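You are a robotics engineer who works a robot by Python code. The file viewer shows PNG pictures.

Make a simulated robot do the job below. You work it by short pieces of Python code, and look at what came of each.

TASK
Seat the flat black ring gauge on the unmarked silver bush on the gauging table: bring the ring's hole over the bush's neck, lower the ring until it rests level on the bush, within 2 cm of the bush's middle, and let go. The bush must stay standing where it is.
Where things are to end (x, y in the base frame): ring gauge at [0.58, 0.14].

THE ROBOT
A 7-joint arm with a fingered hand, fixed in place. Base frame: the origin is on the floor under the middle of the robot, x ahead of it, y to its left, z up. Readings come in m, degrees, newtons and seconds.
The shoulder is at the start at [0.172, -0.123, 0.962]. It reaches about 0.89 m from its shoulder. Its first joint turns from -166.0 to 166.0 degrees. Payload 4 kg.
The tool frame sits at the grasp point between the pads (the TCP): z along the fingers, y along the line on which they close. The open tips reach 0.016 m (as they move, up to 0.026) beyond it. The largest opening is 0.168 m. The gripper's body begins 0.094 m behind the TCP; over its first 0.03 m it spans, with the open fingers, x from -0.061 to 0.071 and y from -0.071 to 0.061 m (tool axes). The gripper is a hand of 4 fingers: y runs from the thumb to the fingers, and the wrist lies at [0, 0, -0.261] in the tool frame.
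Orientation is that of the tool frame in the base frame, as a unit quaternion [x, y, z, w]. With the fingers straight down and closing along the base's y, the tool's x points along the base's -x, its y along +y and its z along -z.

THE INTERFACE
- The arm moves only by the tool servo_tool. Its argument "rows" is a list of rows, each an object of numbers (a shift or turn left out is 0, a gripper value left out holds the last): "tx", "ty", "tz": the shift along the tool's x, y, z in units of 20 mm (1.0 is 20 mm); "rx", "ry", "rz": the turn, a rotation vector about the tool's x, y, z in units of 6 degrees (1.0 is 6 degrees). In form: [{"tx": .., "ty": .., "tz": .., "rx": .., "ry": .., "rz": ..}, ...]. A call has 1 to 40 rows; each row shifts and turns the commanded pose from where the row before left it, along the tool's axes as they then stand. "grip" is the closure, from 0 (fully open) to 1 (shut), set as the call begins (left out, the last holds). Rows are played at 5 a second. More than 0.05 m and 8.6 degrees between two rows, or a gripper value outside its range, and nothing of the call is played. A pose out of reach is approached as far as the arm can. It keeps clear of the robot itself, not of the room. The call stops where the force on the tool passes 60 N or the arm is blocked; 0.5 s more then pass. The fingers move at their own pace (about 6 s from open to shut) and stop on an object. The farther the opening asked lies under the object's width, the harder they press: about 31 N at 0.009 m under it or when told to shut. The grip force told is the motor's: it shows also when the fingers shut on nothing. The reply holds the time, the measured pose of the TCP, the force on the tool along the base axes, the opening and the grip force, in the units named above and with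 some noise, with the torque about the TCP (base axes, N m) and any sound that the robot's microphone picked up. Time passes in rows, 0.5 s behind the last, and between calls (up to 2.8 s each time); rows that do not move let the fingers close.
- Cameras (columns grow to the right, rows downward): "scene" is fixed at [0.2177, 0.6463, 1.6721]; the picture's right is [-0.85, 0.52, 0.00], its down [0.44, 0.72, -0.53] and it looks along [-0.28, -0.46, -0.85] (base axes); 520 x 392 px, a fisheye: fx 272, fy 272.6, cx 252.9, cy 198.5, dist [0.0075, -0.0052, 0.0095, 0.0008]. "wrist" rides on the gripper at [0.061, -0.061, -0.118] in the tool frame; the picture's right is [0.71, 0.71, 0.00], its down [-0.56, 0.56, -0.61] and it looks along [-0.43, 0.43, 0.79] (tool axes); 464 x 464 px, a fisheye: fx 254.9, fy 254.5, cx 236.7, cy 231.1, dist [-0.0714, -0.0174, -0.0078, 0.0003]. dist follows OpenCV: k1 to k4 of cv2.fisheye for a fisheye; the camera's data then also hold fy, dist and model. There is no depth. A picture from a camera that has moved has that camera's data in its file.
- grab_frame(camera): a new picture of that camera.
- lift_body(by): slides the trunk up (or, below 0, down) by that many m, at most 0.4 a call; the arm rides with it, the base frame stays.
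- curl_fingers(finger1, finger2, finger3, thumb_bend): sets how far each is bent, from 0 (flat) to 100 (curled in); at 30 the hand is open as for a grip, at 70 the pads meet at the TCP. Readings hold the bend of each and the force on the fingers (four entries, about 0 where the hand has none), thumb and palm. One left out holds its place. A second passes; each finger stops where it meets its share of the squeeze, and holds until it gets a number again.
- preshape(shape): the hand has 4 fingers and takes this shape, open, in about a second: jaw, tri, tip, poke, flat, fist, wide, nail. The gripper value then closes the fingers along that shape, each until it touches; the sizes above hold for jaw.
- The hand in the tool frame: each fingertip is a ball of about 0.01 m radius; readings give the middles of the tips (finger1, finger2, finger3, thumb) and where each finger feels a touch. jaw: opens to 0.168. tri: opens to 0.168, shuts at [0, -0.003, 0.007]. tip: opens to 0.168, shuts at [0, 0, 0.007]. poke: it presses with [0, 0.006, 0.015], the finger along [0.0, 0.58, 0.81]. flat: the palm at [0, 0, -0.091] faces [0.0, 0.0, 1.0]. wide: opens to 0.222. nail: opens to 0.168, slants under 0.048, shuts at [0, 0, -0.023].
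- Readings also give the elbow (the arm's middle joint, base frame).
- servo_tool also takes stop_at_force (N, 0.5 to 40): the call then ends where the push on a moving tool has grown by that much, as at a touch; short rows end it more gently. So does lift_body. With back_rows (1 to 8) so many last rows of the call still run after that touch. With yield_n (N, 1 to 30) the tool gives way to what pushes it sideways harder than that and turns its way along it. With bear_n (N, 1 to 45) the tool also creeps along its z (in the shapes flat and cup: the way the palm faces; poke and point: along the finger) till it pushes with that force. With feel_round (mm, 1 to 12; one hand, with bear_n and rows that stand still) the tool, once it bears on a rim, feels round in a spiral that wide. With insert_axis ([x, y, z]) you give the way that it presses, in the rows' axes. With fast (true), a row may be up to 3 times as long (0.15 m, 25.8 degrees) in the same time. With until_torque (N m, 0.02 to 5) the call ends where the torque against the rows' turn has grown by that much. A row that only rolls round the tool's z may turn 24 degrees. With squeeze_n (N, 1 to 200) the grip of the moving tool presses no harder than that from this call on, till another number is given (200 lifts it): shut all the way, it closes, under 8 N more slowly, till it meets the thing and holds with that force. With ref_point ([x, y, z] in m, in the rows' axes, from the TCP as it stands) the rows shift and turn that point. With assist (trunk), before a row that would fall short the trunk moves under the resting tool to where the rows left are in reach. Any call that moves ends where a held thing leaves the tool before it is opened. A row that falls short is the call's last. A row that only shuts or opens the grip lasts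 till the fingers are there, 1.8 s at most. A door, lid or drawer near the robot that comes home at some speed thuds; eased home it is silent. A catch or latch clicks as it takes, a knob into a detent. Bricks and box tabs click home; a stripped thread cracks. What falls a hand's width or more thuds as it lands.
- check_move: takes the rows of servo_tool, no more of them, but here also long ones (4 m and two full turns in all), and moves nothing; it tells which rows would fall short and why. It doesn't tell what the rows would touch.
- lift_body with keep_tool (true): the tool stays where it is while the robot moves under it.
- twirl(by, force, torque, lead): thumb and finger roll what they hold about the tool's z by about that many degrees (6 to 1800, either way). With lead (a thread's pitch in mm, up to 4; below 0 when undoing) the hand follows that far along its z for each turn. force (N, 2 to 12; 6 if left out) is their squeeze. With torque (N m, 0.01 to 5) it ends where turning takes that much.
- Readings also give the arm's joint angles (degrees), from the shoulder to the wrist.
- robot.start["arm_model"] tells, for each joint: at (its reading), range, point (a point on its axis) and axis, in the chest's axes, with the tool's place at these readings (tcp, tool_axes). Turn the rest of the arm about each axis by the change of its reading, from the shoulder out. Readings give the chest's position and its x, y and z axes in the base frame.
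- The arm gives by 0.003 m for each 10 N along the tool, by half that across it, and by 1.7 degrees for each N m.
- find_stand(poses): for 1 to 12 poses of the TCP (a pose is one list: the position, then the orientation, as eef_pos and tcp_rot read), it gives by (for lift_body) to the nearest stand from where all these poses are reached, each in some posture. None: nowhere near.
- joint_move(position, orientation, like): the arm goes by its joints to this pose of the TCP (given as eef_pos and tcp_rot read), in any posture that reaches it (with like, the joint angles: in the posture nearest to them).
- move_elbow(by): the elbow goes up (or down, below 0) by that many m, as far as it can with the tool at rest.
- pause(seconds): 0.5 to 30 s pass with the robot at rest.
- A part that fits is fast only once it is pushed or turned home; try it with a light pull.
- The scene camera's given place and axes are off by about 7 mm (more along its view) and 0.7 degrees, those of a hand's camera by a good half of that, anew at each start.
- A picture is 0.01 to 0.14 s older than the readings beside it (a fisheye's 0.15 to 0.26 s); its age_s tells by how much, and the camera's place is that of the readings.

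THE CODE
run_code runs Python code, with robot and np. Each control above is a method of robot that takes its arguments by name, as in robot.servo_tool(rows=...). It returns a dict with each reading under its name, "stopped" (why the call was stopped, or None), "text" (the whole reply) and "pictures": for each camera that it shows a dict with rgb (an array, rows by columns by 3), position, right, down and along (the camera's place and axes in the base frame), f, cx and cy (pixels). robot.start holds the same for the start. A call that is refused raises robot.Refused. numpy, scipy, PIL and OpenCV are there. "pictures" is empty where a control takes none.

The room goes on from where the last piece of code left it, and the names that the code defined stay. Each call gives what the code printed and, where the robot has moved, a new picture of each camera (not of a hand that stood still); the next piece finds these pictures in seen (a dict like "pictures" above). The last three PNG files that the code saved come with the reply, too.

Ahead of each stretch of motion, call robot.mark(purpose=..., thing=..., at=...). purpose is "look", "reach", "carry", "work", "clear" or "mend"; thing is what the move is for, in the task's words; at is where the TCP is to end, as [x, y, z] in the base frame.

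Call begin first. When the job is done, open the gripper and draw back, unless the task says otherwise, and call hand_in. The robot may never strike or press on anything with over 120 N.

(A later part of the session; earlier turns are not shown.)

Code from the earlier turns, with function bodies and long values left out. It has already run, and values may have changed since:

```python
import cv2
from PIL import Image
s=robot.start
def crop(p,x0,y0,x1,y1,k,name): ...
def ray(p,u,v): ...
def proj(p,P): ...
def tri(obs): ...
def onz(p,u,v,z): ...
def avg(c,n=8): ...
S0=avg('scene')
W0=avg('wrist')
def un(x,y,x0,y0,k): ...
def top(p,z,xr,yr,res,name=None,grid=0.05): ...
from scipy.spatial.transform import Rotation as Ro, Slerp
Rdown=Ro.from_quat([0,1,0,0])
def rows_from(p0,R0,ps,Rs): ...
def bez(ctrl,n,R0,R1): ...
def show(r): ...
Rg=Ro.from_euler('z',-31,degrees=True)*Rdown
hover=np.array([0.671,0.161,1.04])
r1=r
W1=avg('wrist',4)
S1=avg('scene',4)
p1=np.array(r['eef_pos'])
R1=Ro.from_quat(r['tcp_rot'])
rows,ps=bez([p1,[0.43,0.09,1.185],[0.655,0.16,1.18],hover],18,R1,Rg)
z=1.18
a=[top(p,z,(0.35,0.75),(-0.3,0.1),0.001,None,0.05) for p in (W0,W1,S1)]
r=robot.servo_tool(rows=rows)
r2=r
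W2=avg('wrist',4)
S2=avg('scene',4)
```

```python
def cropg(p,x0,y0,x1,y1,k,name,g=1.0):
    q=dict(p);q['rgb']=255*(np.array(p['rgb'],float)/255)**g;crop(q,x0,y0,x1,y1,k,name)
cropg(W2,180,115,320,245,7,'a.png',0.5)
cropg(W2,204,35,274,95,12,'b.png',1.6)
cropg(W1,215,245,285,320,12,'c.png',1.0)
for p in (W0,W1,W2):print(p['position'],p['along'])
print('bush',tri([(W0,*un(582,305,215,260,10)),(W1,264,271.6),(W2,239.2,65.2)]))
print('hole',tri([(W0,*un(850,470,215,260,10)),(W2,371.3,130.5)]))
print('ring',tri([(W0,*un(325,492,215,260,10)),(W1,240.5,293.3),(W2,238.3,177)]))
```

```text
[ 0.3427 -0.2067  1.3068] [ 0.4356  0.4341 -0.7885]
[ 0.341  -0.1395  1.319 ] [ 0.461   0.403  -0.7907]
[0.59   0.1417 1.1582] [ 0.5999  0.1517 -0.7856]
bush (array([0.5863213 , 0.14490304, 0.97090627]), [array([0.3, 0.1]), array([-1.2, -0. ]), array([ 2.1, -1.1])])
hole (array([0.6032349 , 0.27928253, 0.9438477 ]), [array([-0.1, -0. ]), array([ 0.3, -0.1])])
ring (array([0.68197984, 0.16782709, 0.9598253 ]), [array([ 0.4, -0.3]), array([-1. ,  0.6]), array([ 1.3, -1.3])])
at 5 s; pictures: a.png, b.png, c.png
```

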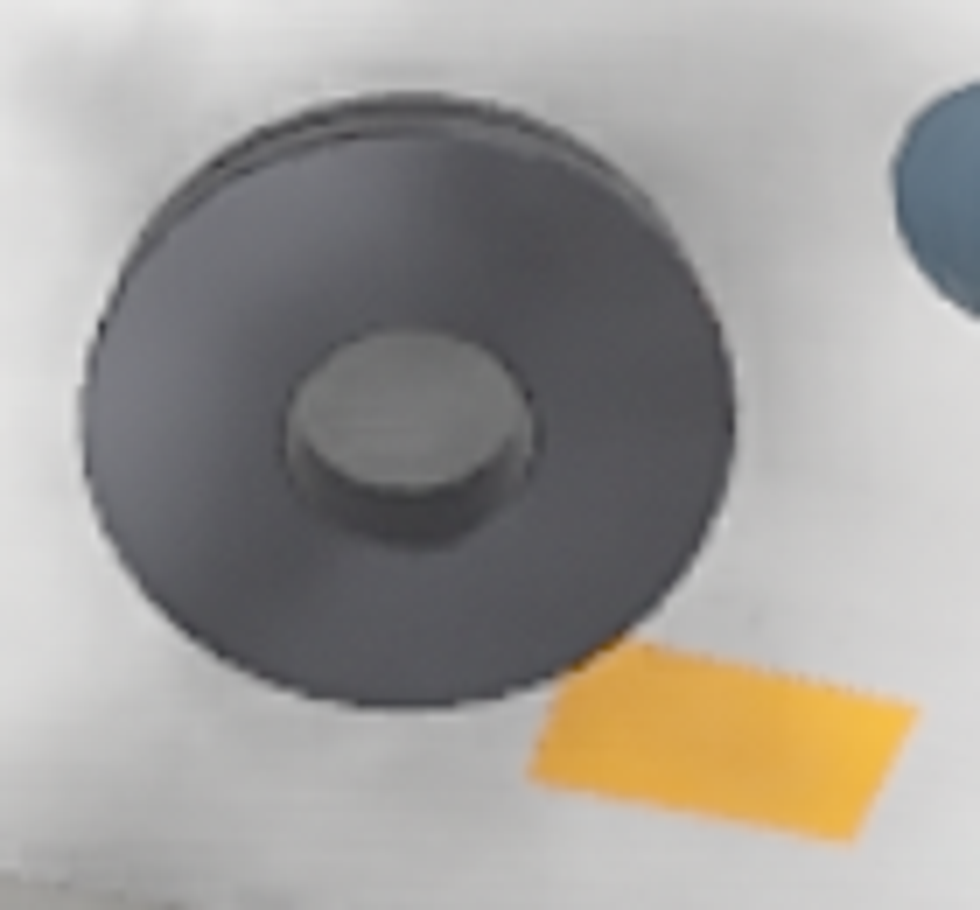

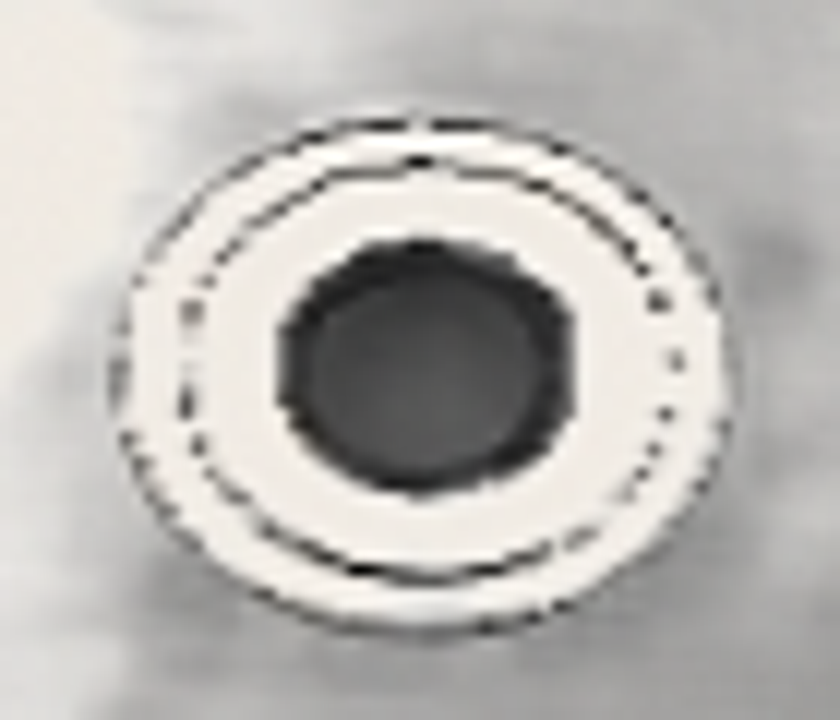

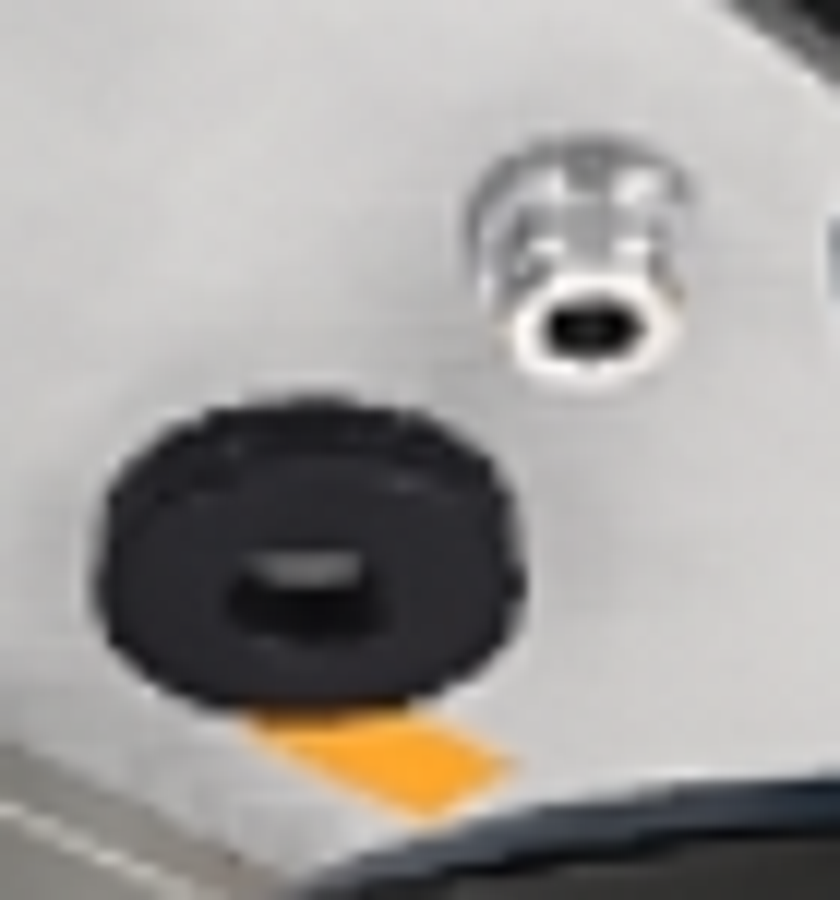

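```python
gs=[robot.grab_frame(camera='wrist') for _ in range(5)]
for g in gs: print(g.get('eef_pos'),g.get('tcp_rot'),g['pictures']['wrist']['position'],g['pictures']['wrist']['along'])
print(gs[0]['text'])
def circ(p,pts,z):
    P=np.array([onz(p,u,v,z) for u,v in pts])[:,:2]
    A=np.c_[2*P,np.ones(len(P))];c=np.linalg.lstsq(A,(P**2).sum(1),rcond=None)[0]
    rr=np.sqrt(c[2]+c[0]**2+c[1]**2)
    return np.round(c[:2],4),round(2*rr,4),round(float(np.std(np.linalg.norm(P-c[:2],axis=1))),4)
U=lambda L,x0,y0,k:[un(x,y,x0,y0,k) for x,y in L]
print('ring outer top',circ(W2,U([(83,420),(736,420),(410,710),(410,128),(175,628),(650,615)],180,115,7),0.959))
print('ring hole top',circ(W2,U([(285,435),(536,435),(410,328),(410,550)],180,115,7),0.959))
for z in (0.940,0.943,0.946): print(z,'hole bottom far',onz(W2,*un(410,490,180,115,7),z),'near bottom',onz(W2,*un(410,92,180,115,7),z))
print('top far',onz(W2,*un(410,550,180,115,7),.959),'near top',onz(W2,*un(410,128,180,115,7),.959))
print('neck',circ(W2,U([(186,370),(677,360),(422,160),(425,577),(240,238),(620,238),(262,522),(600,520)],204,35,12),0.971))
print('bore',circ(W2,U([(277,365),(577,360),(422,237),(420,495)],204,35,12),0.971))
print('flange',circ(W2,U([(115,370),(735,375),(422,122),(425,636)],204,35,12),0.952))
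cropg(W2,110,110,370,310,4,'a.png',0.7)
```

```text
None None [0.59   0.1417 1.1582] [ 0.5999  0.1517 -0.7856]
None None [0.59   0.1417 1.1582] [ 0.5999  0.1517 -0.7856]
None None [0.59   0.1417 1.1582] [ 0.5999  0.1517 -0.7856]
None None [0.59   0.1417 1.1582] [ 0.5999  0.1517 -0.7856]
None None [0.59   0.1417 1.1582] [ 0.5999  0.1517 -0.7856]
taken
ring outer top (array([0.6844, 0.167 ]), np.float64(0.082), 0.0002)
ring hole top (array([0.6845, 0.1673]), np.float64(0.0312), 0.0)
0.94 hole bottom far [0.70078307 0.17143068 0.94      ] near bottom [0.64487632 0.15743873 0.94      ]
0.943 hole bottom far [0.69925993 0.17102192 0.943     ] near bottom [0.64412183 0.15722234 0.943     ]
0.946 hole bottom far [0.69773679 0.17061316 0.946     ] near bottom [0.64336735 0.15700595 0.946     ]
top far [0.69964689 0.17097665 0.959     ] near top [0.64445492 0.15715652 0.959     ]
neck (array([0.5874, 0.1438]), np.float64(0.0291), 0.0001)
bore (array([0.5874, 0.1436]), np.float64(0.0179), 0.0001)
flange (array([0.5878, 0.1438]), np.float64(0.04), 0.0002)
at 5 s; pictures: a.png
```

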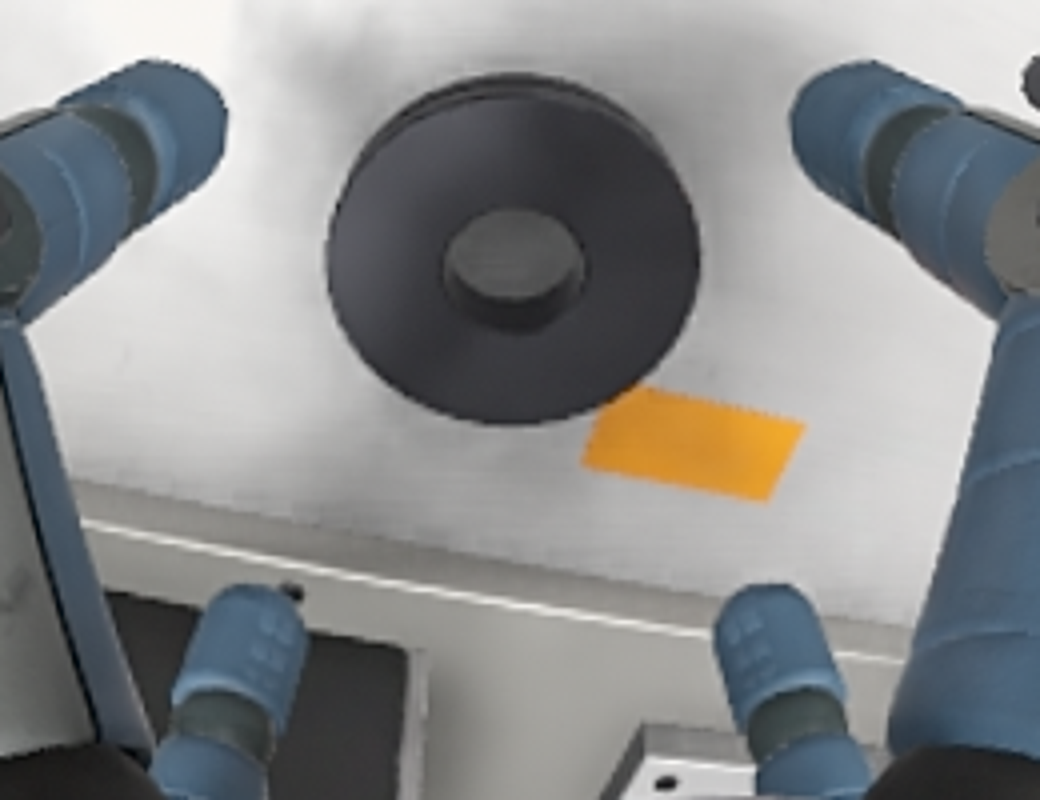

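```python
def overlay_tips(p,r,name,box=(90,85,390,320),k=4):
    x0,y0,x1,y1=box
    im=np.array(Image.fromarray((255*(p['rgb']/255)**.7).astype(np.uint8)).crop(box).resize(((x1-x0)*k,(y1-y0)*k),Image.BICUBIC))
    R=Ro.from_quat(r['tcp_rot'])
    for t in r['fingertips']:
        C=np.array(r['eef_pos'])+R.apply(t);d=C-p['position'];d/=np.linalg.norm(d)
        a=np.cross(d,[0,0,1.]);a/=np.linalg.norm(a);b=np.cross(d,a)
        th=np.linspace(0,2*np.pi,40)[:,None]
        uv=proj(p,C+0.01*(np.cos(th)*a+np.sin(th)*b))
        for u,v in uv: cv2.circle(im,(int((u-x0+.5)*k),int((v-y0+.5)*k)),1,(255,0,0),-1)
        print(proj(p,C))
    Image.fromarray(im).save(name)
overlay_tips(W2,r2,'a.png');overlay_tips(W0,s,'b.png')
for p,rr in((W0,s),(W1,r1),(W2,r2)):
    R=Ro.from_quat(rr['tcp_rot']);print(R.inv().apply(p['position']-rr['eef_pos']),R.inv().apply([p['right'],p['down'],p['along']]).round(4).tolist())
```

```text
[[326.0134511  141.08876261]]
[[302.40763908 268.960501  ]]
[[171.19004236 268.56263874]]
[[146.7076886  139.98454721]]
[[359.15451494 117.73117406]]
[[319.31082735 283.27935776]]
[[154.63882583 282.88602975]]
[[114.18215622 116.73957959]]
[ 0.06083728 -0.0609     -0.11857856] [[0.7063, 0.7079, 0.0017], [-0.5569, 0.557, -0.6161], [-0.4372, 0.4341, 0.7876]]
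[ 0.06189683 -0.05986405 -0.1179824 ] [[0.7064, 0.7077, -0.0024], [-0.5595, 0.5564, -0.6144], [-0.4334, 0.4355, 0.7891]]
[ 0.06048977 -0.06017108 -0.11980187] [[0.7074, 0.7069, 0.0004], [-0.5571, 0.558, -0.6151], [-0.435, 0.4348, 0.7885]]
at 5 s; pictures: a.png, b.png
```

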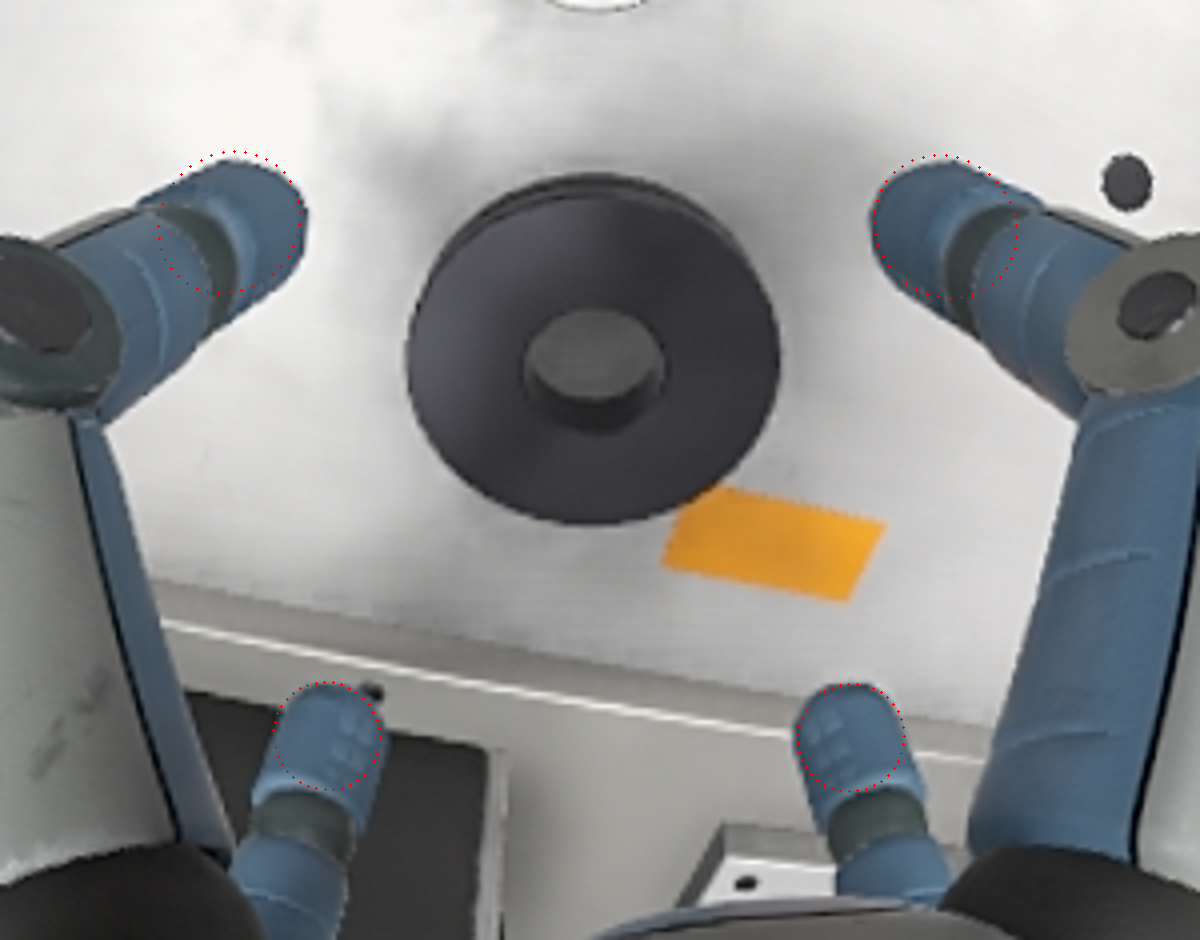

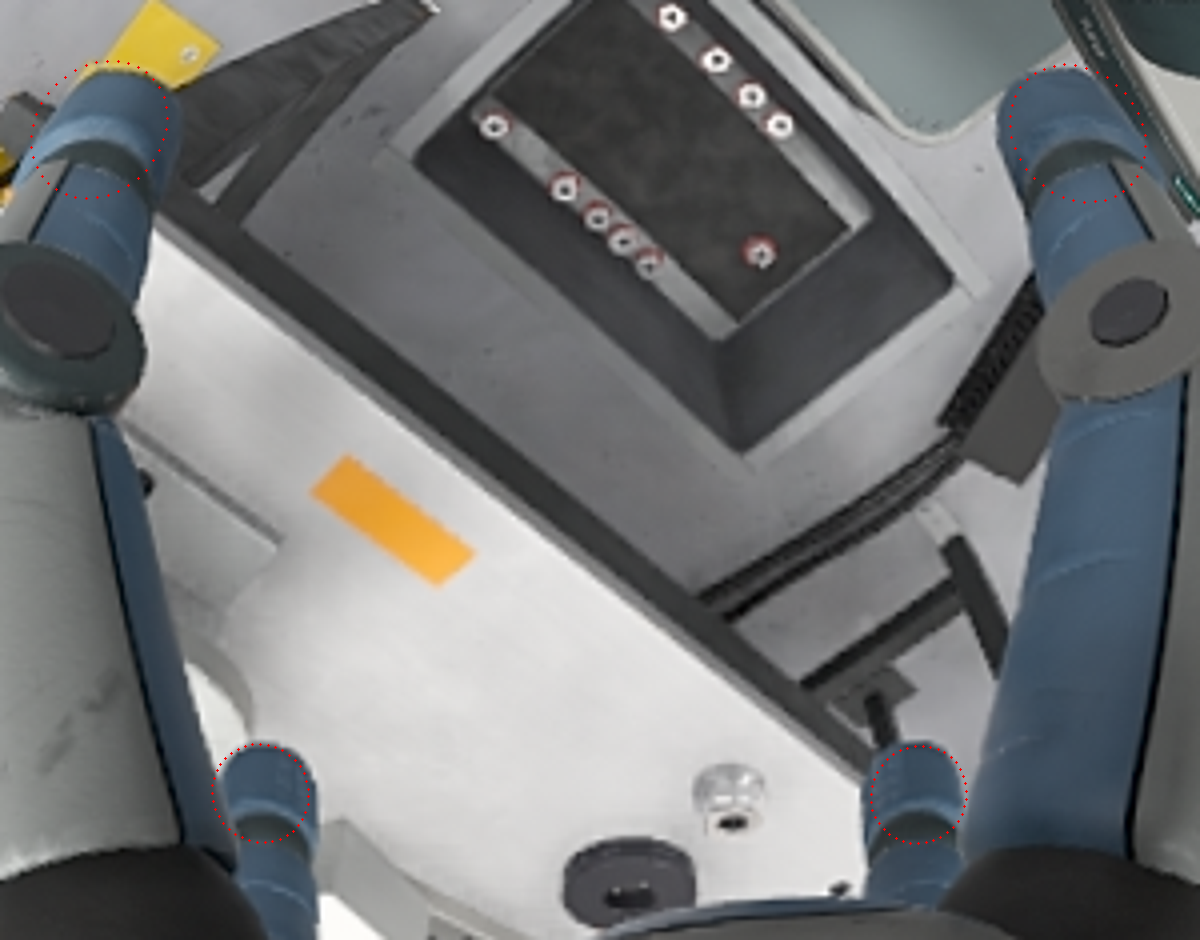

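```python
from scipy.optimize import least_squares
def blob(p,box,fn):
    x0,y0,x1,y1=box;a=np.array(p['rgb'],float)[y0:y1,x0:x1];w=fn(a)
    Y,X=np.mgrid[y0:y1,x0:x1];return (w*X).sum()/w.sum(),(w*Y).sum()/w.sum()
def tape(p,z,xr,yr):
    im=top(p,z,xr,yr,0.0005,None,0).astype(float);w=np.clip((im[...,0]-im[...,2]-40)/100,0,1)
    xs=np.arange(xr[1],xr[0],-0.0005);ys=np.arange(yr[1],yr[0],-0.0005)
    P=[(w.sum(1)*xs).sum()/w.sum(),(w.sum(0)*ys).sum()/w.sum(),z];return tuple(proj(p,np.array(P))[0])
dark=lambda a:np.clip((130-a.mean(2))/60,0,1)
obs={'hole':[('S',S0,blob(S0,(78,288,89,299),dark)),('W',W0,blob(W0,(295,303,305,309),dark)),('W',W2,blob(W2,(363,121,381,139),dark))],
 'bush':[('S',S0,un(461,197,35,235,12)),('W',W0,un(582,305,215,260,10)),('W',W1,un(592,328,215,245,12)),('W',W2,tuple(proj(W2,np.array([.5874,.1437,.971]))[0]))],
 'ring':[('S',S0,un(238,432,35,235,12)),('W',W0,un(325,495,215,260,10)),('W',W1,un(305,597,215,245,12)),('W',W2,tuple(proj(W2,np.array([.6844,.1671,.959]))[0]))],
 't1':[(c,p,tape(p,.943,(.54,.61),(-.16,-.02))) for c,p in(('S',S0),('W',W0),('W',W1))],
 't2':[(c,p,tape(p,.943,(.69,.76),(.18,.28))) for c,p in(('S',S0),('W',W2))]}
def adj(p,x):
    q=dict(p);M=np.stack([p['right'],p['down'],p['along']],1)
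    q['position']=p['position']+M@x[:3];M=M@Ro.from_rotvec(x[3:6]).as_matrix();q['right'],q['down'],q['along']=M.T;return q
names=list(obs)
def res(x):
    o=list(x[:3]/.002)+list(x[3:6]/.004)+list(x[6:9]/.006)+list(x[9:12]/.009)
    for i,n in enumerate(names):
        P=x[13+3*i:16+3*i]
        if n in('hole','t1','t2'):o.append((P[2]-x[12])/.0005)
        for c,p,uv in obs[n]:o+=list((proj(adj(p,x[:6] if c=='W' else x[6:12]),P)[0]-uv)/.5)
    return np.array(o)
x0=np.r_[np.zeros(12),.943,np.concatenate([tri([(p,*uv) for c,p,uv in obs[n]])[0] for n in names])]
f=least_squares(res,x0,x_scale=1e-3);sd=np.sqrt(np.diag(np.linalg.inv(f.jac.T@f.jac)))
print(f.cost,f.x[:13].round(4),sd[12]);print(dict(zip(names,f.x[13:].reshape(-1,3).round(4).tolist())),sd[13:].round(4))
```

```text
7.949845153775096 [ 0.000e+00 -9.000e-04 -5.000e-04  1.200e-03 -3.400e-03 -1.000e-03
 -1.500e-03  2.500e-03 -2.800e-03 -5.600e-03 -6.100e-03 -1.700e-03
  9.436e-01] 0.002967649088308705
{'hole': [0.6026, 0.2778, 0.9436], 'bush': [0.5862, 0.1429, 0.9707], 'ring': [0.6827, 0.166, 0.9599], 't1': [0.5778, -0.093, 0.9435], 't2': [0.7276, 0.2268, 0.9436]} [0.002  0.0024 0.003  0.0018 0.0018 0.0027 0.0018 0.0018 0.0032 0.0021
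 0.0017 0.003  0.0021 0.002  0.003 ]
at 5 s; pictures: none, as the robot has not moved
```

```python
camT=np.array([0.06085,-0.06085,-0.1185])
ax=np.array([[.70711,.70711,0],[-.5575,.5575,-.615],[-.4349,.4349,.7885]]).T
def tcp_from_cam(p):
    M=np.stack([p['right'],p['down'],p['along']],1);R=Ro.from_matrix(M@ax.T)
    return p['position']-R.apply(camT),R
for p in(W0,W1,W2):
    a,b=tcp_from_cam(p);print(a.round(4),b.as_quat().round(4))
pc,Rc=tcp_from_cam(W2)
G=np.array([0.6835,0.1665,0.9625])
rows,ps=bez([pc,[G[0],G[1],1.01],G],7,Rc,Rg)
c=robot.check_move(rows=rows);print(c['text'])
if 'every row' in c['text']:
    robot.mark(purpose="reach",thing="ring gauge",at=G.tolist())
    r=robot.servo_tool(rows=rows);show(r);r3=r
    W3=avg('wrist',4);S3=avg('scene',4)
    cropg(W3,130,20,350,300,4,'a.png',0.6)
    print(tcp_from_cam(W3)[0],tcp_from_cam(W3)[1].as_quat())
```

```text
[ 0.4036 -0.146   1.1883] [ 6.e-04  1.e+00 -1.e-04  1.e-04]
[ 0.4055 -0.0832  1.2002] [ 3.140e-02  9.995e-01 -2.400e-03 -2.000e-04]
[0.674  0.163  1.0401] [0.2679 0.9634 0.0028 0.0011]
every row is in reach
fingertips at the last pose, as now bent (base frame): [[0.624, 0.202, 0.957], [0.717, 0.225, 0.957], [0.74, 0.131, 0.957], [0.647, 0.108, 0.956]]
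time_s: 7.3
eef_pos: [0.6844, 0.1693, 0.9754]
tcp_rot: [0.268, 0.963, 0.019, 0.009]
force: [1.8, 2.6, 18.2]
wrist_torque: [1.17, -0.73, 0.02]
grip_width: 0.1192
finger_force: 0.0
shape: jaw
bend: [42.0, 37.0, 42.0, 42.0]
finger forces: [0.0, 19.6, 0.0, 0.1, 0.0, 0.1]
fingertips: [[0.0681, -0.0002, 0.0062], [-0.0003, 0.0778, 0.0054], [-0.0677, -0.0002, 0.0058], [0.0002, -0.0686, 0.0072]]
touch: [-, [-0.0006, 0.078, 0.0111], -, -]
joint angles: [16.8, -44.5, 51.3, 34.1, 22.1, 92.5, -53.4]
elbow: [0.4227, 0.0534, 1.1781]
joints allow a turn about the tool's z of: [260.0, -140.0]
trunk travel left (down, up): [-0.525, 0.065]
chest position: [-0.0009, -0.0003, 1.0418]
chest axes: [[1.0, 0.0002, 0.0013], [-0.0002, 1.0, 0.0004], [-0.0013, -0.0004, 1.0]]
[0.68392144 0.16897054 0.97695183] [0.26724189 0.96340407 0.01876121 0.00907648]
at 7 s; pictures: scene, wrist, a.png
```

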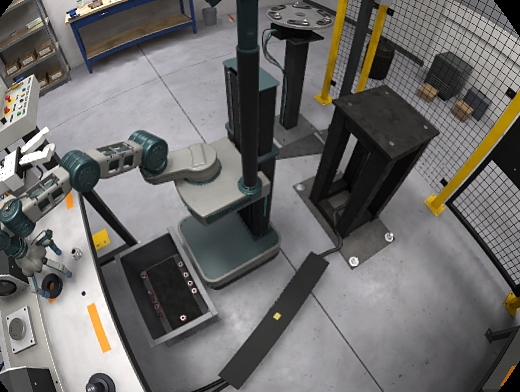

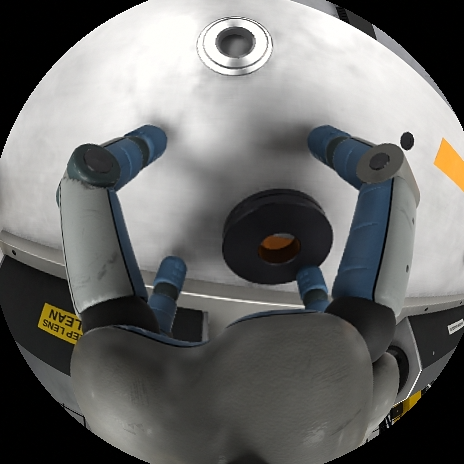

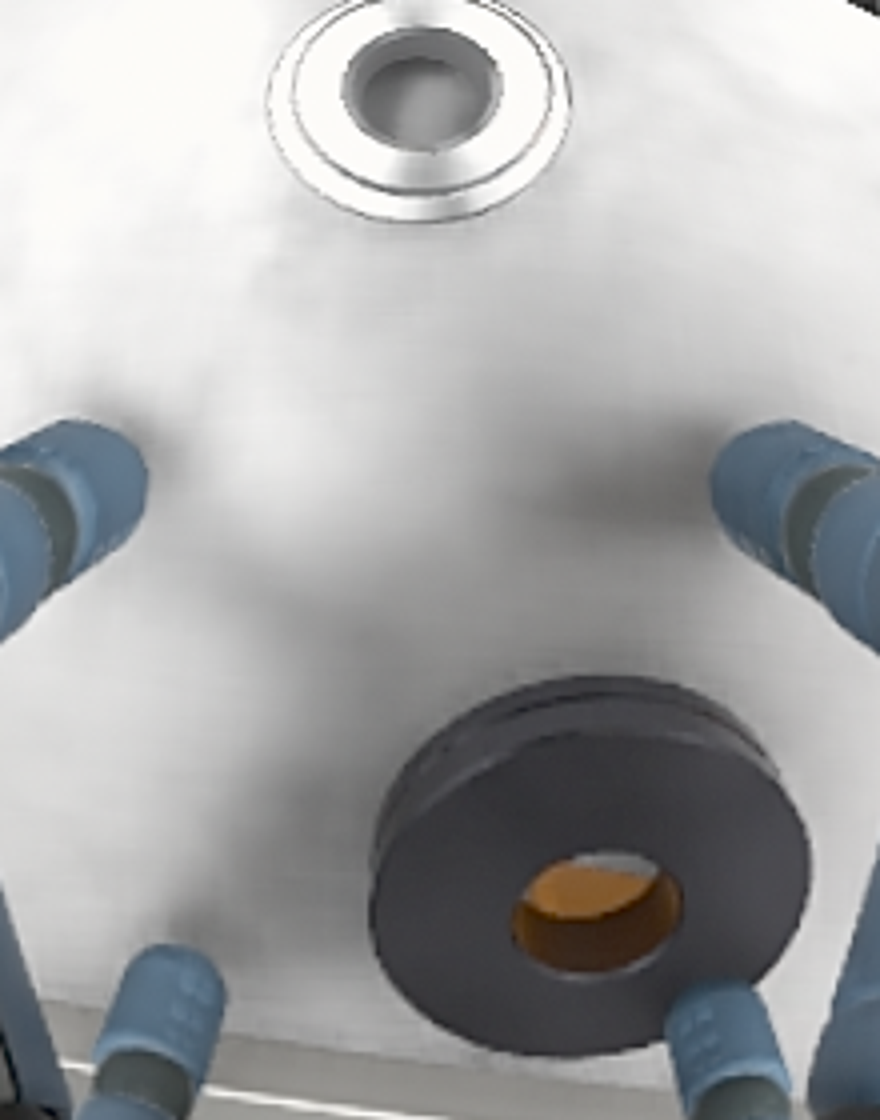

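```python
W3b=avg('wrist',4)
print('change',np.abs(W3b['rgb']-W3['rgb']).mean())
cal=f.x[:6].copy()
for nm,p in(('raw',W3),('cal',adj(W3,cal))):
    print(nm,'outer',circ(p,U([(372,910),(810,870),(580,1055),(600,730),(450,1015),(770,785),(450,775)],130,20,4),0.960))
    print(nm,'hole',circ(p,U([(513,922),(683,903),(605,851),(590,975)],130,20,4),0.960))
    print(nm,'bore',circ(p,U([(341,92),(502,88),(422,27),(420,153)],130,20,4),0.971))
    print(nm,'neck',circ(p,U([(292,95),(552,90),(420,193),(330,25),(515,22)],130,20,4),0.971))
R3=Ro.from_quat(r3['tcp_rot']);print((np.array(r3['eef_pos'])+R3.apply(r3['fingertips'])).round(4))
crop(S3,10,220,120,330,8,'a.png')
cropg(W3b,205,175,350,310,7,'b.png',0.55)
```

```text
change 4.890351345744154
raw outer (array([0.7126, 0.2086]), np.float64(0.0813), 0.0012)
raw hole (array([0.7134, 0.209 ]), np.float64(0.0317), 0.0001)
raw bore (array([0.5861, 0.1439]), np.float64(0.0184), 0.0)
raw neck (array([0.5861, 0.1441]), np.float64(0.0296), 0.0001)
cal outer (array([0.7112, 0.2075]), np.float64(0.081), 0.0011)
cal hole (array([0.712, 0.208]), np.float64(0.0316), 0.0001)
cal bore (array([0.5851, 0.1433]), np.float64(0.0184), 0.0)
cal neck (array([0.5851, 0.1435]), np.float64(0.0295), 0.0001)
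[[0.6262 0.2045 0.9687]
 [0.725  0.2359 0.9732]
 [0.7424 0.1343 0.9701]
 [0.649  0.1109 0.9654]]
at 7 s; pictures: a.png, b.png
```

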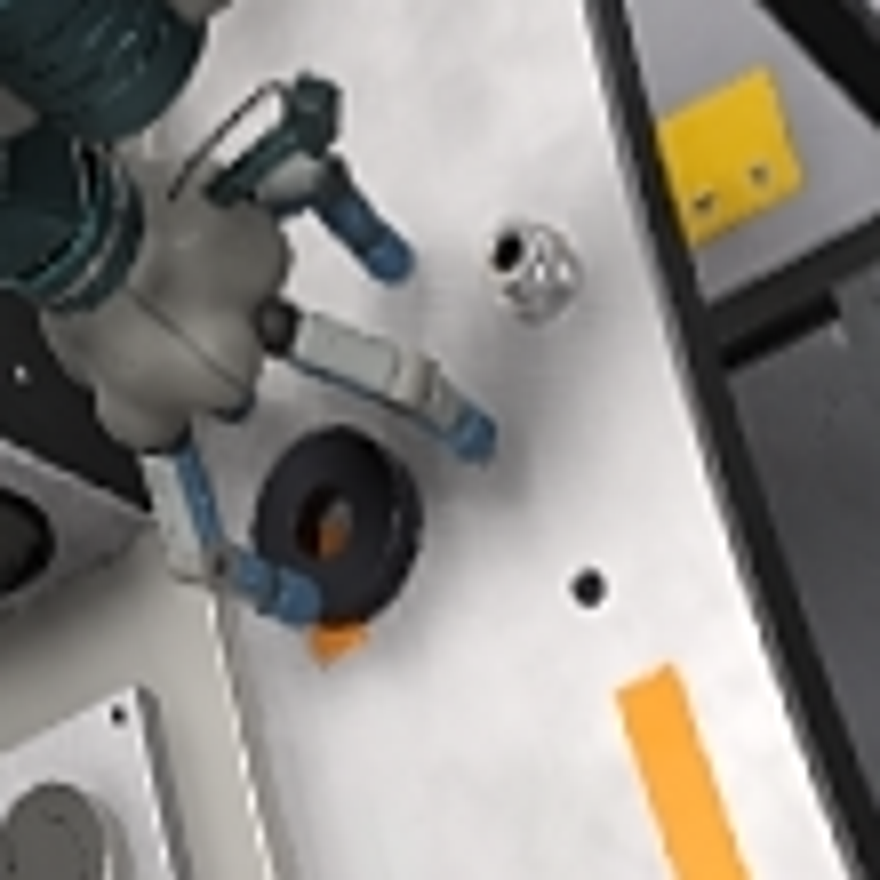

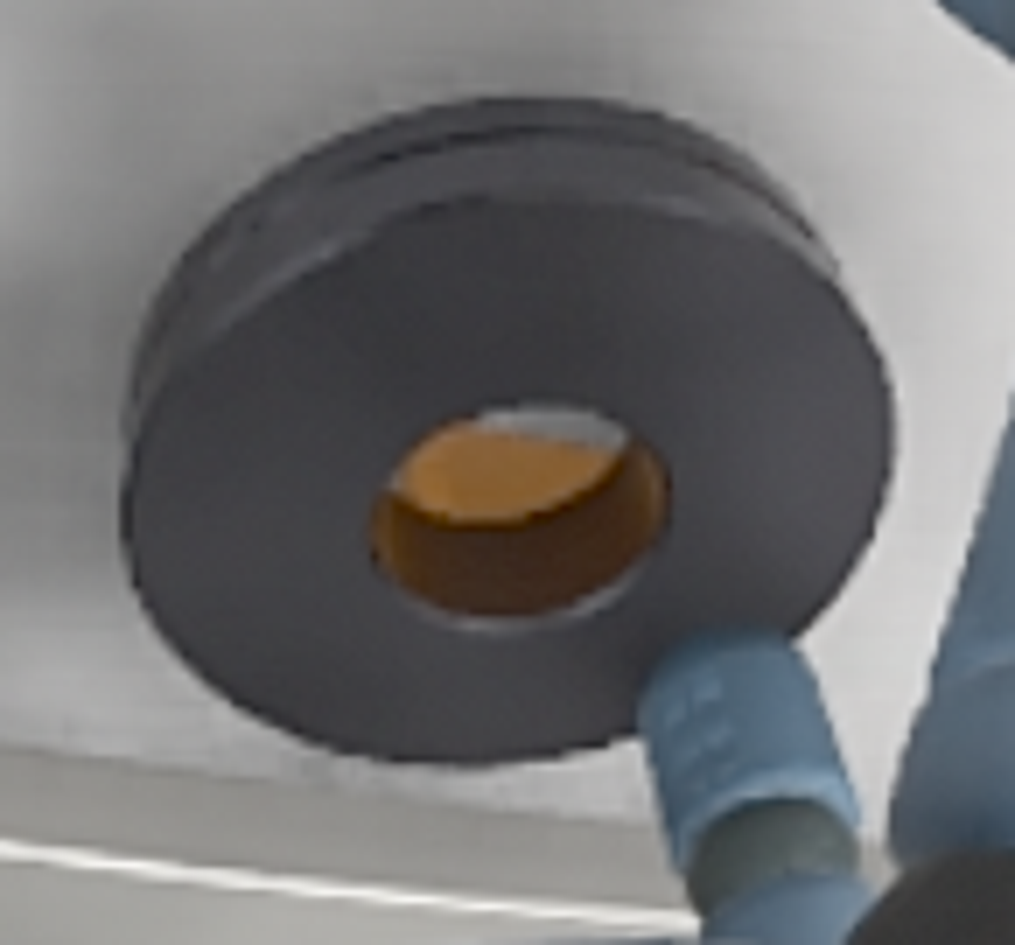

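```python
a=[top(adj(p,cal),0.947,(0.54,0.86),(0.08,0.32),0.0005,None,0.02) for p in (W2,W3b)]
Image.fromarray(np.hstack(a)).save('a.png')
cropg(W2,170,225,330,325,6,'b.png',1)
print(W3b['position'],W3['position'])
for z in (.958,.961,.964,.967):
    print(z,circ(adj(W2,cal),U([(83,420),(736,420),(410,710),(410,128),(175,628),(650,615)],180,115,7),z),circ(adj(W3b,cal),U([(121,520),(895,430),(460,766),(540,194),(215,685),(850,575),(800,252),(230,315)],205,175,7),z))
print(tri([(adj(W2,cal),*blob(W2,(363,121,381,139),dark)),(adj(W3b,cal),*blob(W3b,(398,129,418,151),dark))]))
print(tri([(W2,*blob(W2,(363,121,381,139),dark)),(W3b,*blob(W3b,(398,129,418,151),dark))]))
```

```text
[0.5972 0.1445 1.0924] [0.5972 0.1445 1.0924]
0.958 (array([0.6837, 0.166 ]), np.float64(0.0822), 0.0002) (array([0.714 , 0.2089]), np.float64(0.0838), 0.0004)
0.961 (array([0.6823, 0.1656]), np.float64(0.081), 0.0002) (array([0.7113, 0.2074]), np.float64(0.0819), 0.0004)
0.964 (array([0.6808, 0.1653]), np.float64(0.0798), 0.0002) (array([0.7087, 0.206 ]), np.float64(0.08), 0.0004)
0.967 (array([0.6794, 0.1649]), np.float64(0.0785), 0.0002) (array([0.7061, 0.2046]), np.float64(0.0782), 0.0003)
(array([0.60184831, 0.27322326, 0.95081391]), [array([ 0. , -0.1]), array([-0. ,  0.1])])
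(array([0.60275122, 0.27470845, 0.95063122]), [array([ 0. , -0.1]), array([-0. ,  0.2])])
at 7 s; pictures: a.png, b.png
```

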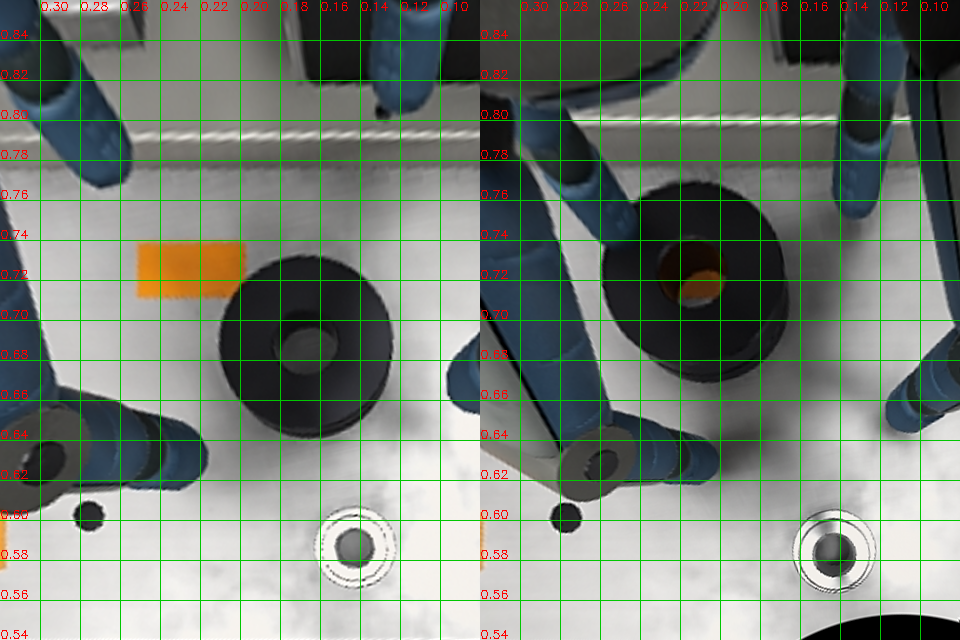

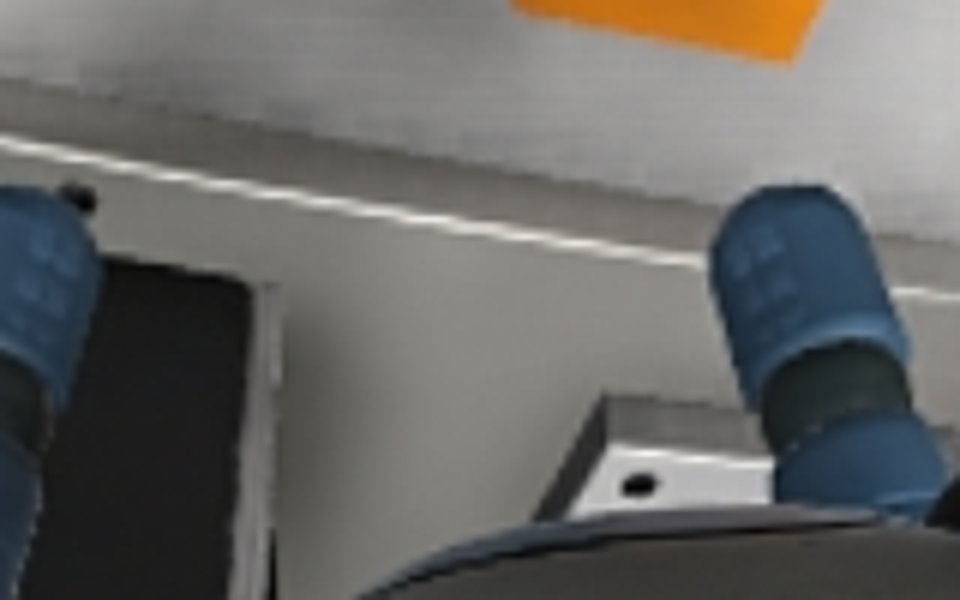

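```python
Rg2=Ro.from_euler('z',-45,degrees=True)*Rdown
H=np.array([0.708,0.206,1.0])
rows,ps=bez([G,G+[0,0,.04],G+[0,0,.05],H+[0,0,.012],H],8,Rg,Rg2)
print(ps.round(3))
c=robot.check_move(rows=rows);print(c['text'])
if 'every row' in c['text']:
    robot.mark(purpose="mend",thing="ring gauge",at=H.tolist())
    r=robot.servo_tool(rows=rows);show(r);r4=r
    W4=avg('wrist',4);S4=avg('scene',4)
    cropg(W4,160,130,320,280,6,'a.png',0.55)
    print(tcp_from_cam(W4)[0],tcp_from_cam(W4)[1].as_quat())
```

```text
[[0.684 0.167 0.966]
 [0.684 0.167 0.976]
 [0.684 0.168 0.989]
 [0.688 0.174 1.003]
 [0.696 0.186 1.008]
 [0.703 0.198 1.007]
 [0.707 0.205 1.003]
 [0.708 0.206 1.   ]]
would fall short: row 7 (row 7: the arm can't take that pose from this posture; short by 0.008 m and 1.0 degrees; the last pose is in reach with the trunk moved by 0.05 m; with assist the robot looks for a place from which the rows are in reach)
fingertips at the last pose, as now bent (base frame): [[0.659, 0.254, 0.995], [0.762, 0.261, 0.995], [0.755, 0.157, 0.994], [0.658, 0.158, 0.994]]
at 7 s; pictures: scene, wrist
```

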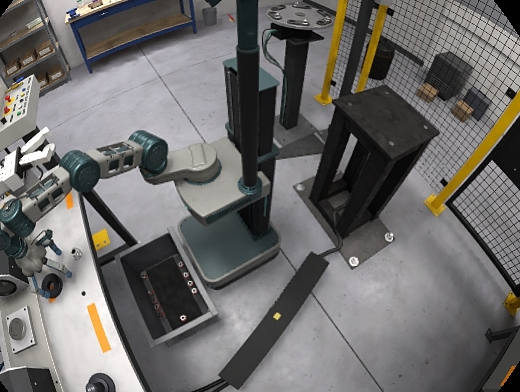

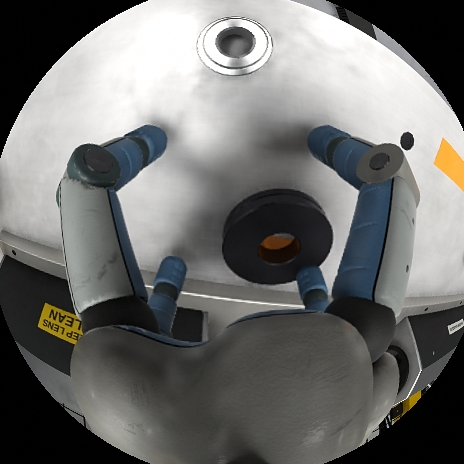

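```python
q=Rg2.as_quat().tolist()
print(robot.find_stand(poses=[[.708,.206,1.0]+q,[.708,.206,.967]+q,[.585,.143,1.01]+q,[.585,.143,.97]+q])['text'])
for dz in(0.04,0.05):
    d=np.array([0,0,dz])
    ra,_=bez([G,H-d],6,Rg,Rg2);rb,_=bez([H-d,np.array([.708,.206,.967])-d],5,Rg2,Rg2)
    rc,_=bez([np.array([.708,.206,.967])-d,np.array([.708,.206,1.02])-d,np.array([.585,.143,1.03])-d,np.array([.585,.143,.97])-d],10,Rg2,Rg2)
    print(dz,robot.check_move(rows=ra+rb+rc)['text'])
```

```text
by: None
0.04 every row is in reach
fingertips at the last pose, as now bent (base frame): [[0.535, 0.191, 0.925], [0.639, 0.198, 0.926], [0.631, 0.095, 0.925], [0.535, 0.095, 0.924]]
0.05 every row is in reach
fingertips at the last pose, as now bent (base frame): [[0.535, 0.191, 0.915], [0.638, 0.198, 0.916], [0.631, 0.095, 0.915], [0.535, 0.095, 0.914]]
at 7 s; pictures: scene, wrist
```

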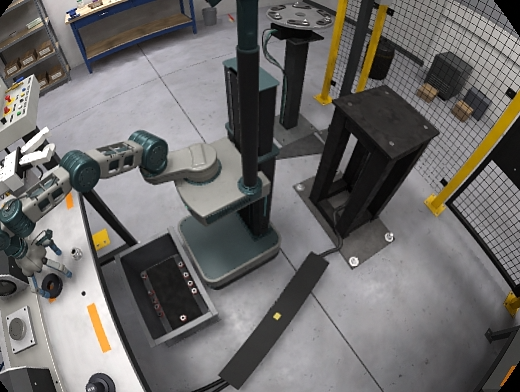

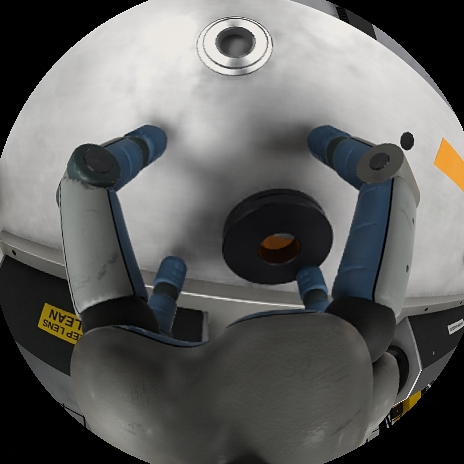

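```python
robot.mark(purpose="mend",thing="ring gauge",at=(G+[0,0,.05]).tolist())
r=robot.lift_body(by=0.05);show(r);r4=r
W4=avg('wrist',4)
cropg(W4,200,130,350,280,6,'a.png',0.55)
print(tcp_from_cam(W4)[0],tcp_from_cam(W4)[1].as_quat())
```

```text
time_s: 8.5
eef_pos: [0.6829, 0.1659, 1.0121]
tcp_rot: [0.267, 0.964, 0.0, -0.002]
force: [-0.1, 0.8, 0.1]
wrist_torque: [0.0, 0.02, 0.01]
grip_width: 0.1173
finger_force: 0.1
shape: jaw
bend: [42.0, 42.0, 42.0, 42.0]
finger forces: [0.0, 0.0, 0.0, 0.0, 0.0, 0.0]
fingertips: [[0.0681, -0.0002, 0.0062], [0.0007, 0.069, 0.0073], [-0.0677, -0.0002, 0.0058], [0.0002, -0.0686, 0.0072]]
joint angles: [11.8, -38.0, 48.1, 41.8, 18.7, 90.3, -51.4]
elbow: [0.4197, 0.0632, 1.2392]
trunk travel left (down, up): [-0.575, 0.015]
chest position: [-0.0, 0.0008, 1.0891]
chest axes: [[1.0, -0.0002, -0.0002], [0.0002, 1.0, -0.0003], [0.0002, 0.0003, 1.0]]
[0.68216759 0.16733767 1.01264852] [ 0.2679303   0.9634361  -0.00117325 -0.00168943]
at 8 s; pictures: scene, wrist, a.png
```

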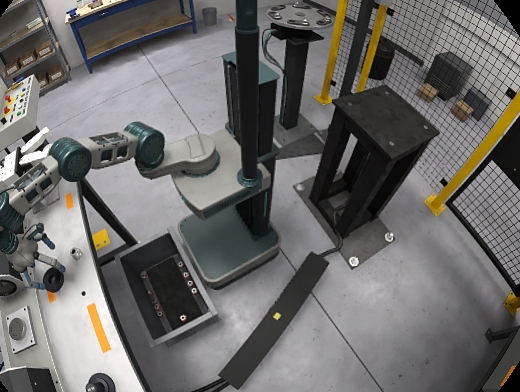

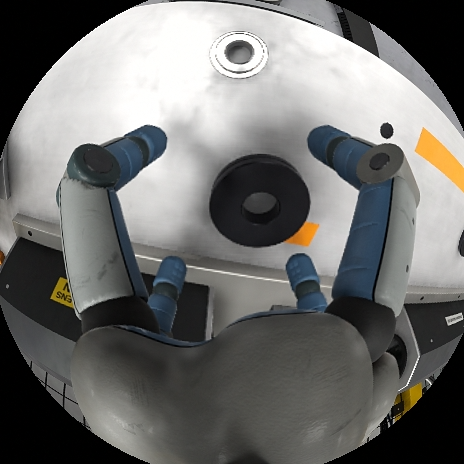

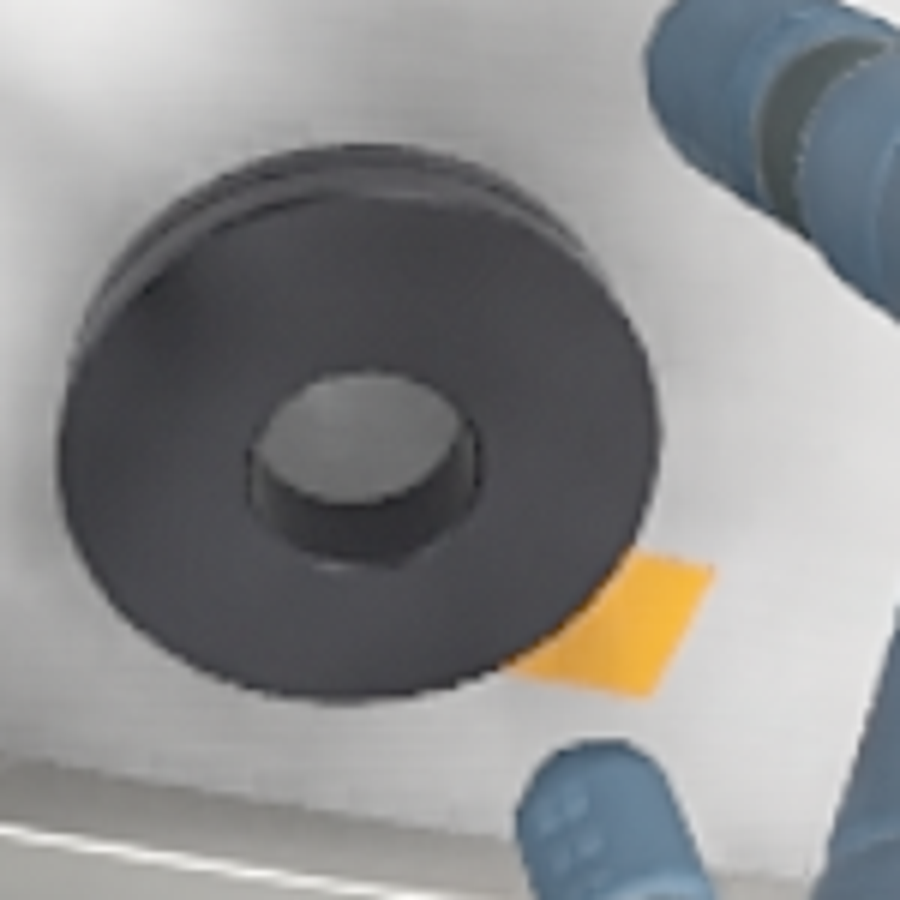

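```python
from scipy.ndimage import map_coordinates
def edges(p,c,z,rad,angs,w,mode,minc=15):
    g=np.array(p['rgb'],float).max(2) if mode=='up' else np.array(p['rgb'],float).mean(2);out=[]
    for a in np.radians(angs):
        rr=np.linspace(rad-w,rad+w,81)
        uv=proj(p,np.stack([c[0]+rr*np.cos(a),c[1]+rr*np.sin(a),np.full(81,z)],1))
        v=map_coordinates(g,[uv[:,1],uv[:,0]],order=3,mode='nearest')
        if np.ptp(v)<minc:continue
        i=np.argmin(v) if mode=='line' else np.argmax(np.gradient(v)*(1 if mode=='up' else -1))
        if 3<i<77:out.append(uv[i])
    return np.array(out)
def rcirc(p,uv,z):
    P=np.array([onz(p,u,v,z) for u,v in uv])[:,:2];c,d,_=circ(p,uv,z)
    g=least_squares(lambda x:np.linalg.norm(P-x[:2],axis=1)-x[2],[*c,d/2],loss='cauchy',f_scale=.0002,x_scale=1e-3)
    return g.x[:2].round(5),round(2*g.x[2],5),round(float(np.median(abs(g.fun))),5),uv[abs(g.fun)<.0005]
def ringfit(p,c,z,w=.004):
    a0=np.degrees(np.arctan2(c[1]-p['position'][1],c[0]-p['position'][0]))
    return rcirc(p,edges(p,c,z,.04,a0+np.arange(-105,106,3),w,'up'),z)
p=adj(W4,cal)
c0=circ(p,U([(57,465),(662,435),(340,703),(370,193)],200,130,6),.9645);print(c0)
for z in(.962,.9645,.967):
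    print(z,ringfit(p,c0[0],z)[:3],ringfit(adj(W2,cal),(.6806,.1653),z)[:3],ringfit(adj(W3b,cal),(.708,.206),z)[:3])
rc=ringfit(p,c0[0],.9645)[0]
G2=np.array([rc[0]+.0005,rc[1]+.0003,0.9675]);cur=G+[0,0,.05]
rows,ps=bez([cur,[G2[0],G2[1],1.01],[G2[0],G2[1],1.0],G2],10,Rg,Rg2);print(ps.round(4))
print(robot.check_move(rows=rows)['text'])
```

```text
(array([0.6972, 0.1893]), np.float64(0.0793), 0.0002)
0.962 (array([0.69853, 0.18959]), np.float64(0.08114), 0.00019) (array([0.68184, 0.16537]), np.float64(0.08082), 0.00016) (array([0.71034, 0.20656]), np.float64(0.08216), 0.00012)
0.9645 (array([0.69708, 0.18892]), np.float64(0.07985), 0.00015) (array([0.68059, 0.16502]), np.float64(0.07992), 0.00017) (array([0.70826, 0.20544]), np.float64(0.08062), 0.00021)
0.967 (array([0.69558, 0.18833]), np.float64(0.07867), 0.00016) (array([0.6795 , 0.16481]), np.float64(0.07871), 0.00016) (array([0.70609, 0.20426]), np.float64(0.07903), 0.00017)
[[0.6844 0.168  1.0123]
 [0.6868 0.1719 1.0117]
 [0.6903 0.1775 1.01  ]
 [0.6941 0.1836 1.0058]
 [0.6965 0.1874 0.998 ]
 [0.6973 0.1888 0.9891]
 [0.6975 0.1891 0.9808]
 [0.6976 0.1892 0.9739]
 [0.6976 0.1892 0.9692]
 [0.6976 0.1892 0.9675]]
every row is in reach
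fingertips at the last pose, as now bent (base frame): [[0.648, 0.238, 0.962], [0.744, 0.237, 0.961], [0.744, 0.141, 0.961], [0.647, 0.141, 0.961]]
at 8 s; pictures: scene, wrist
```

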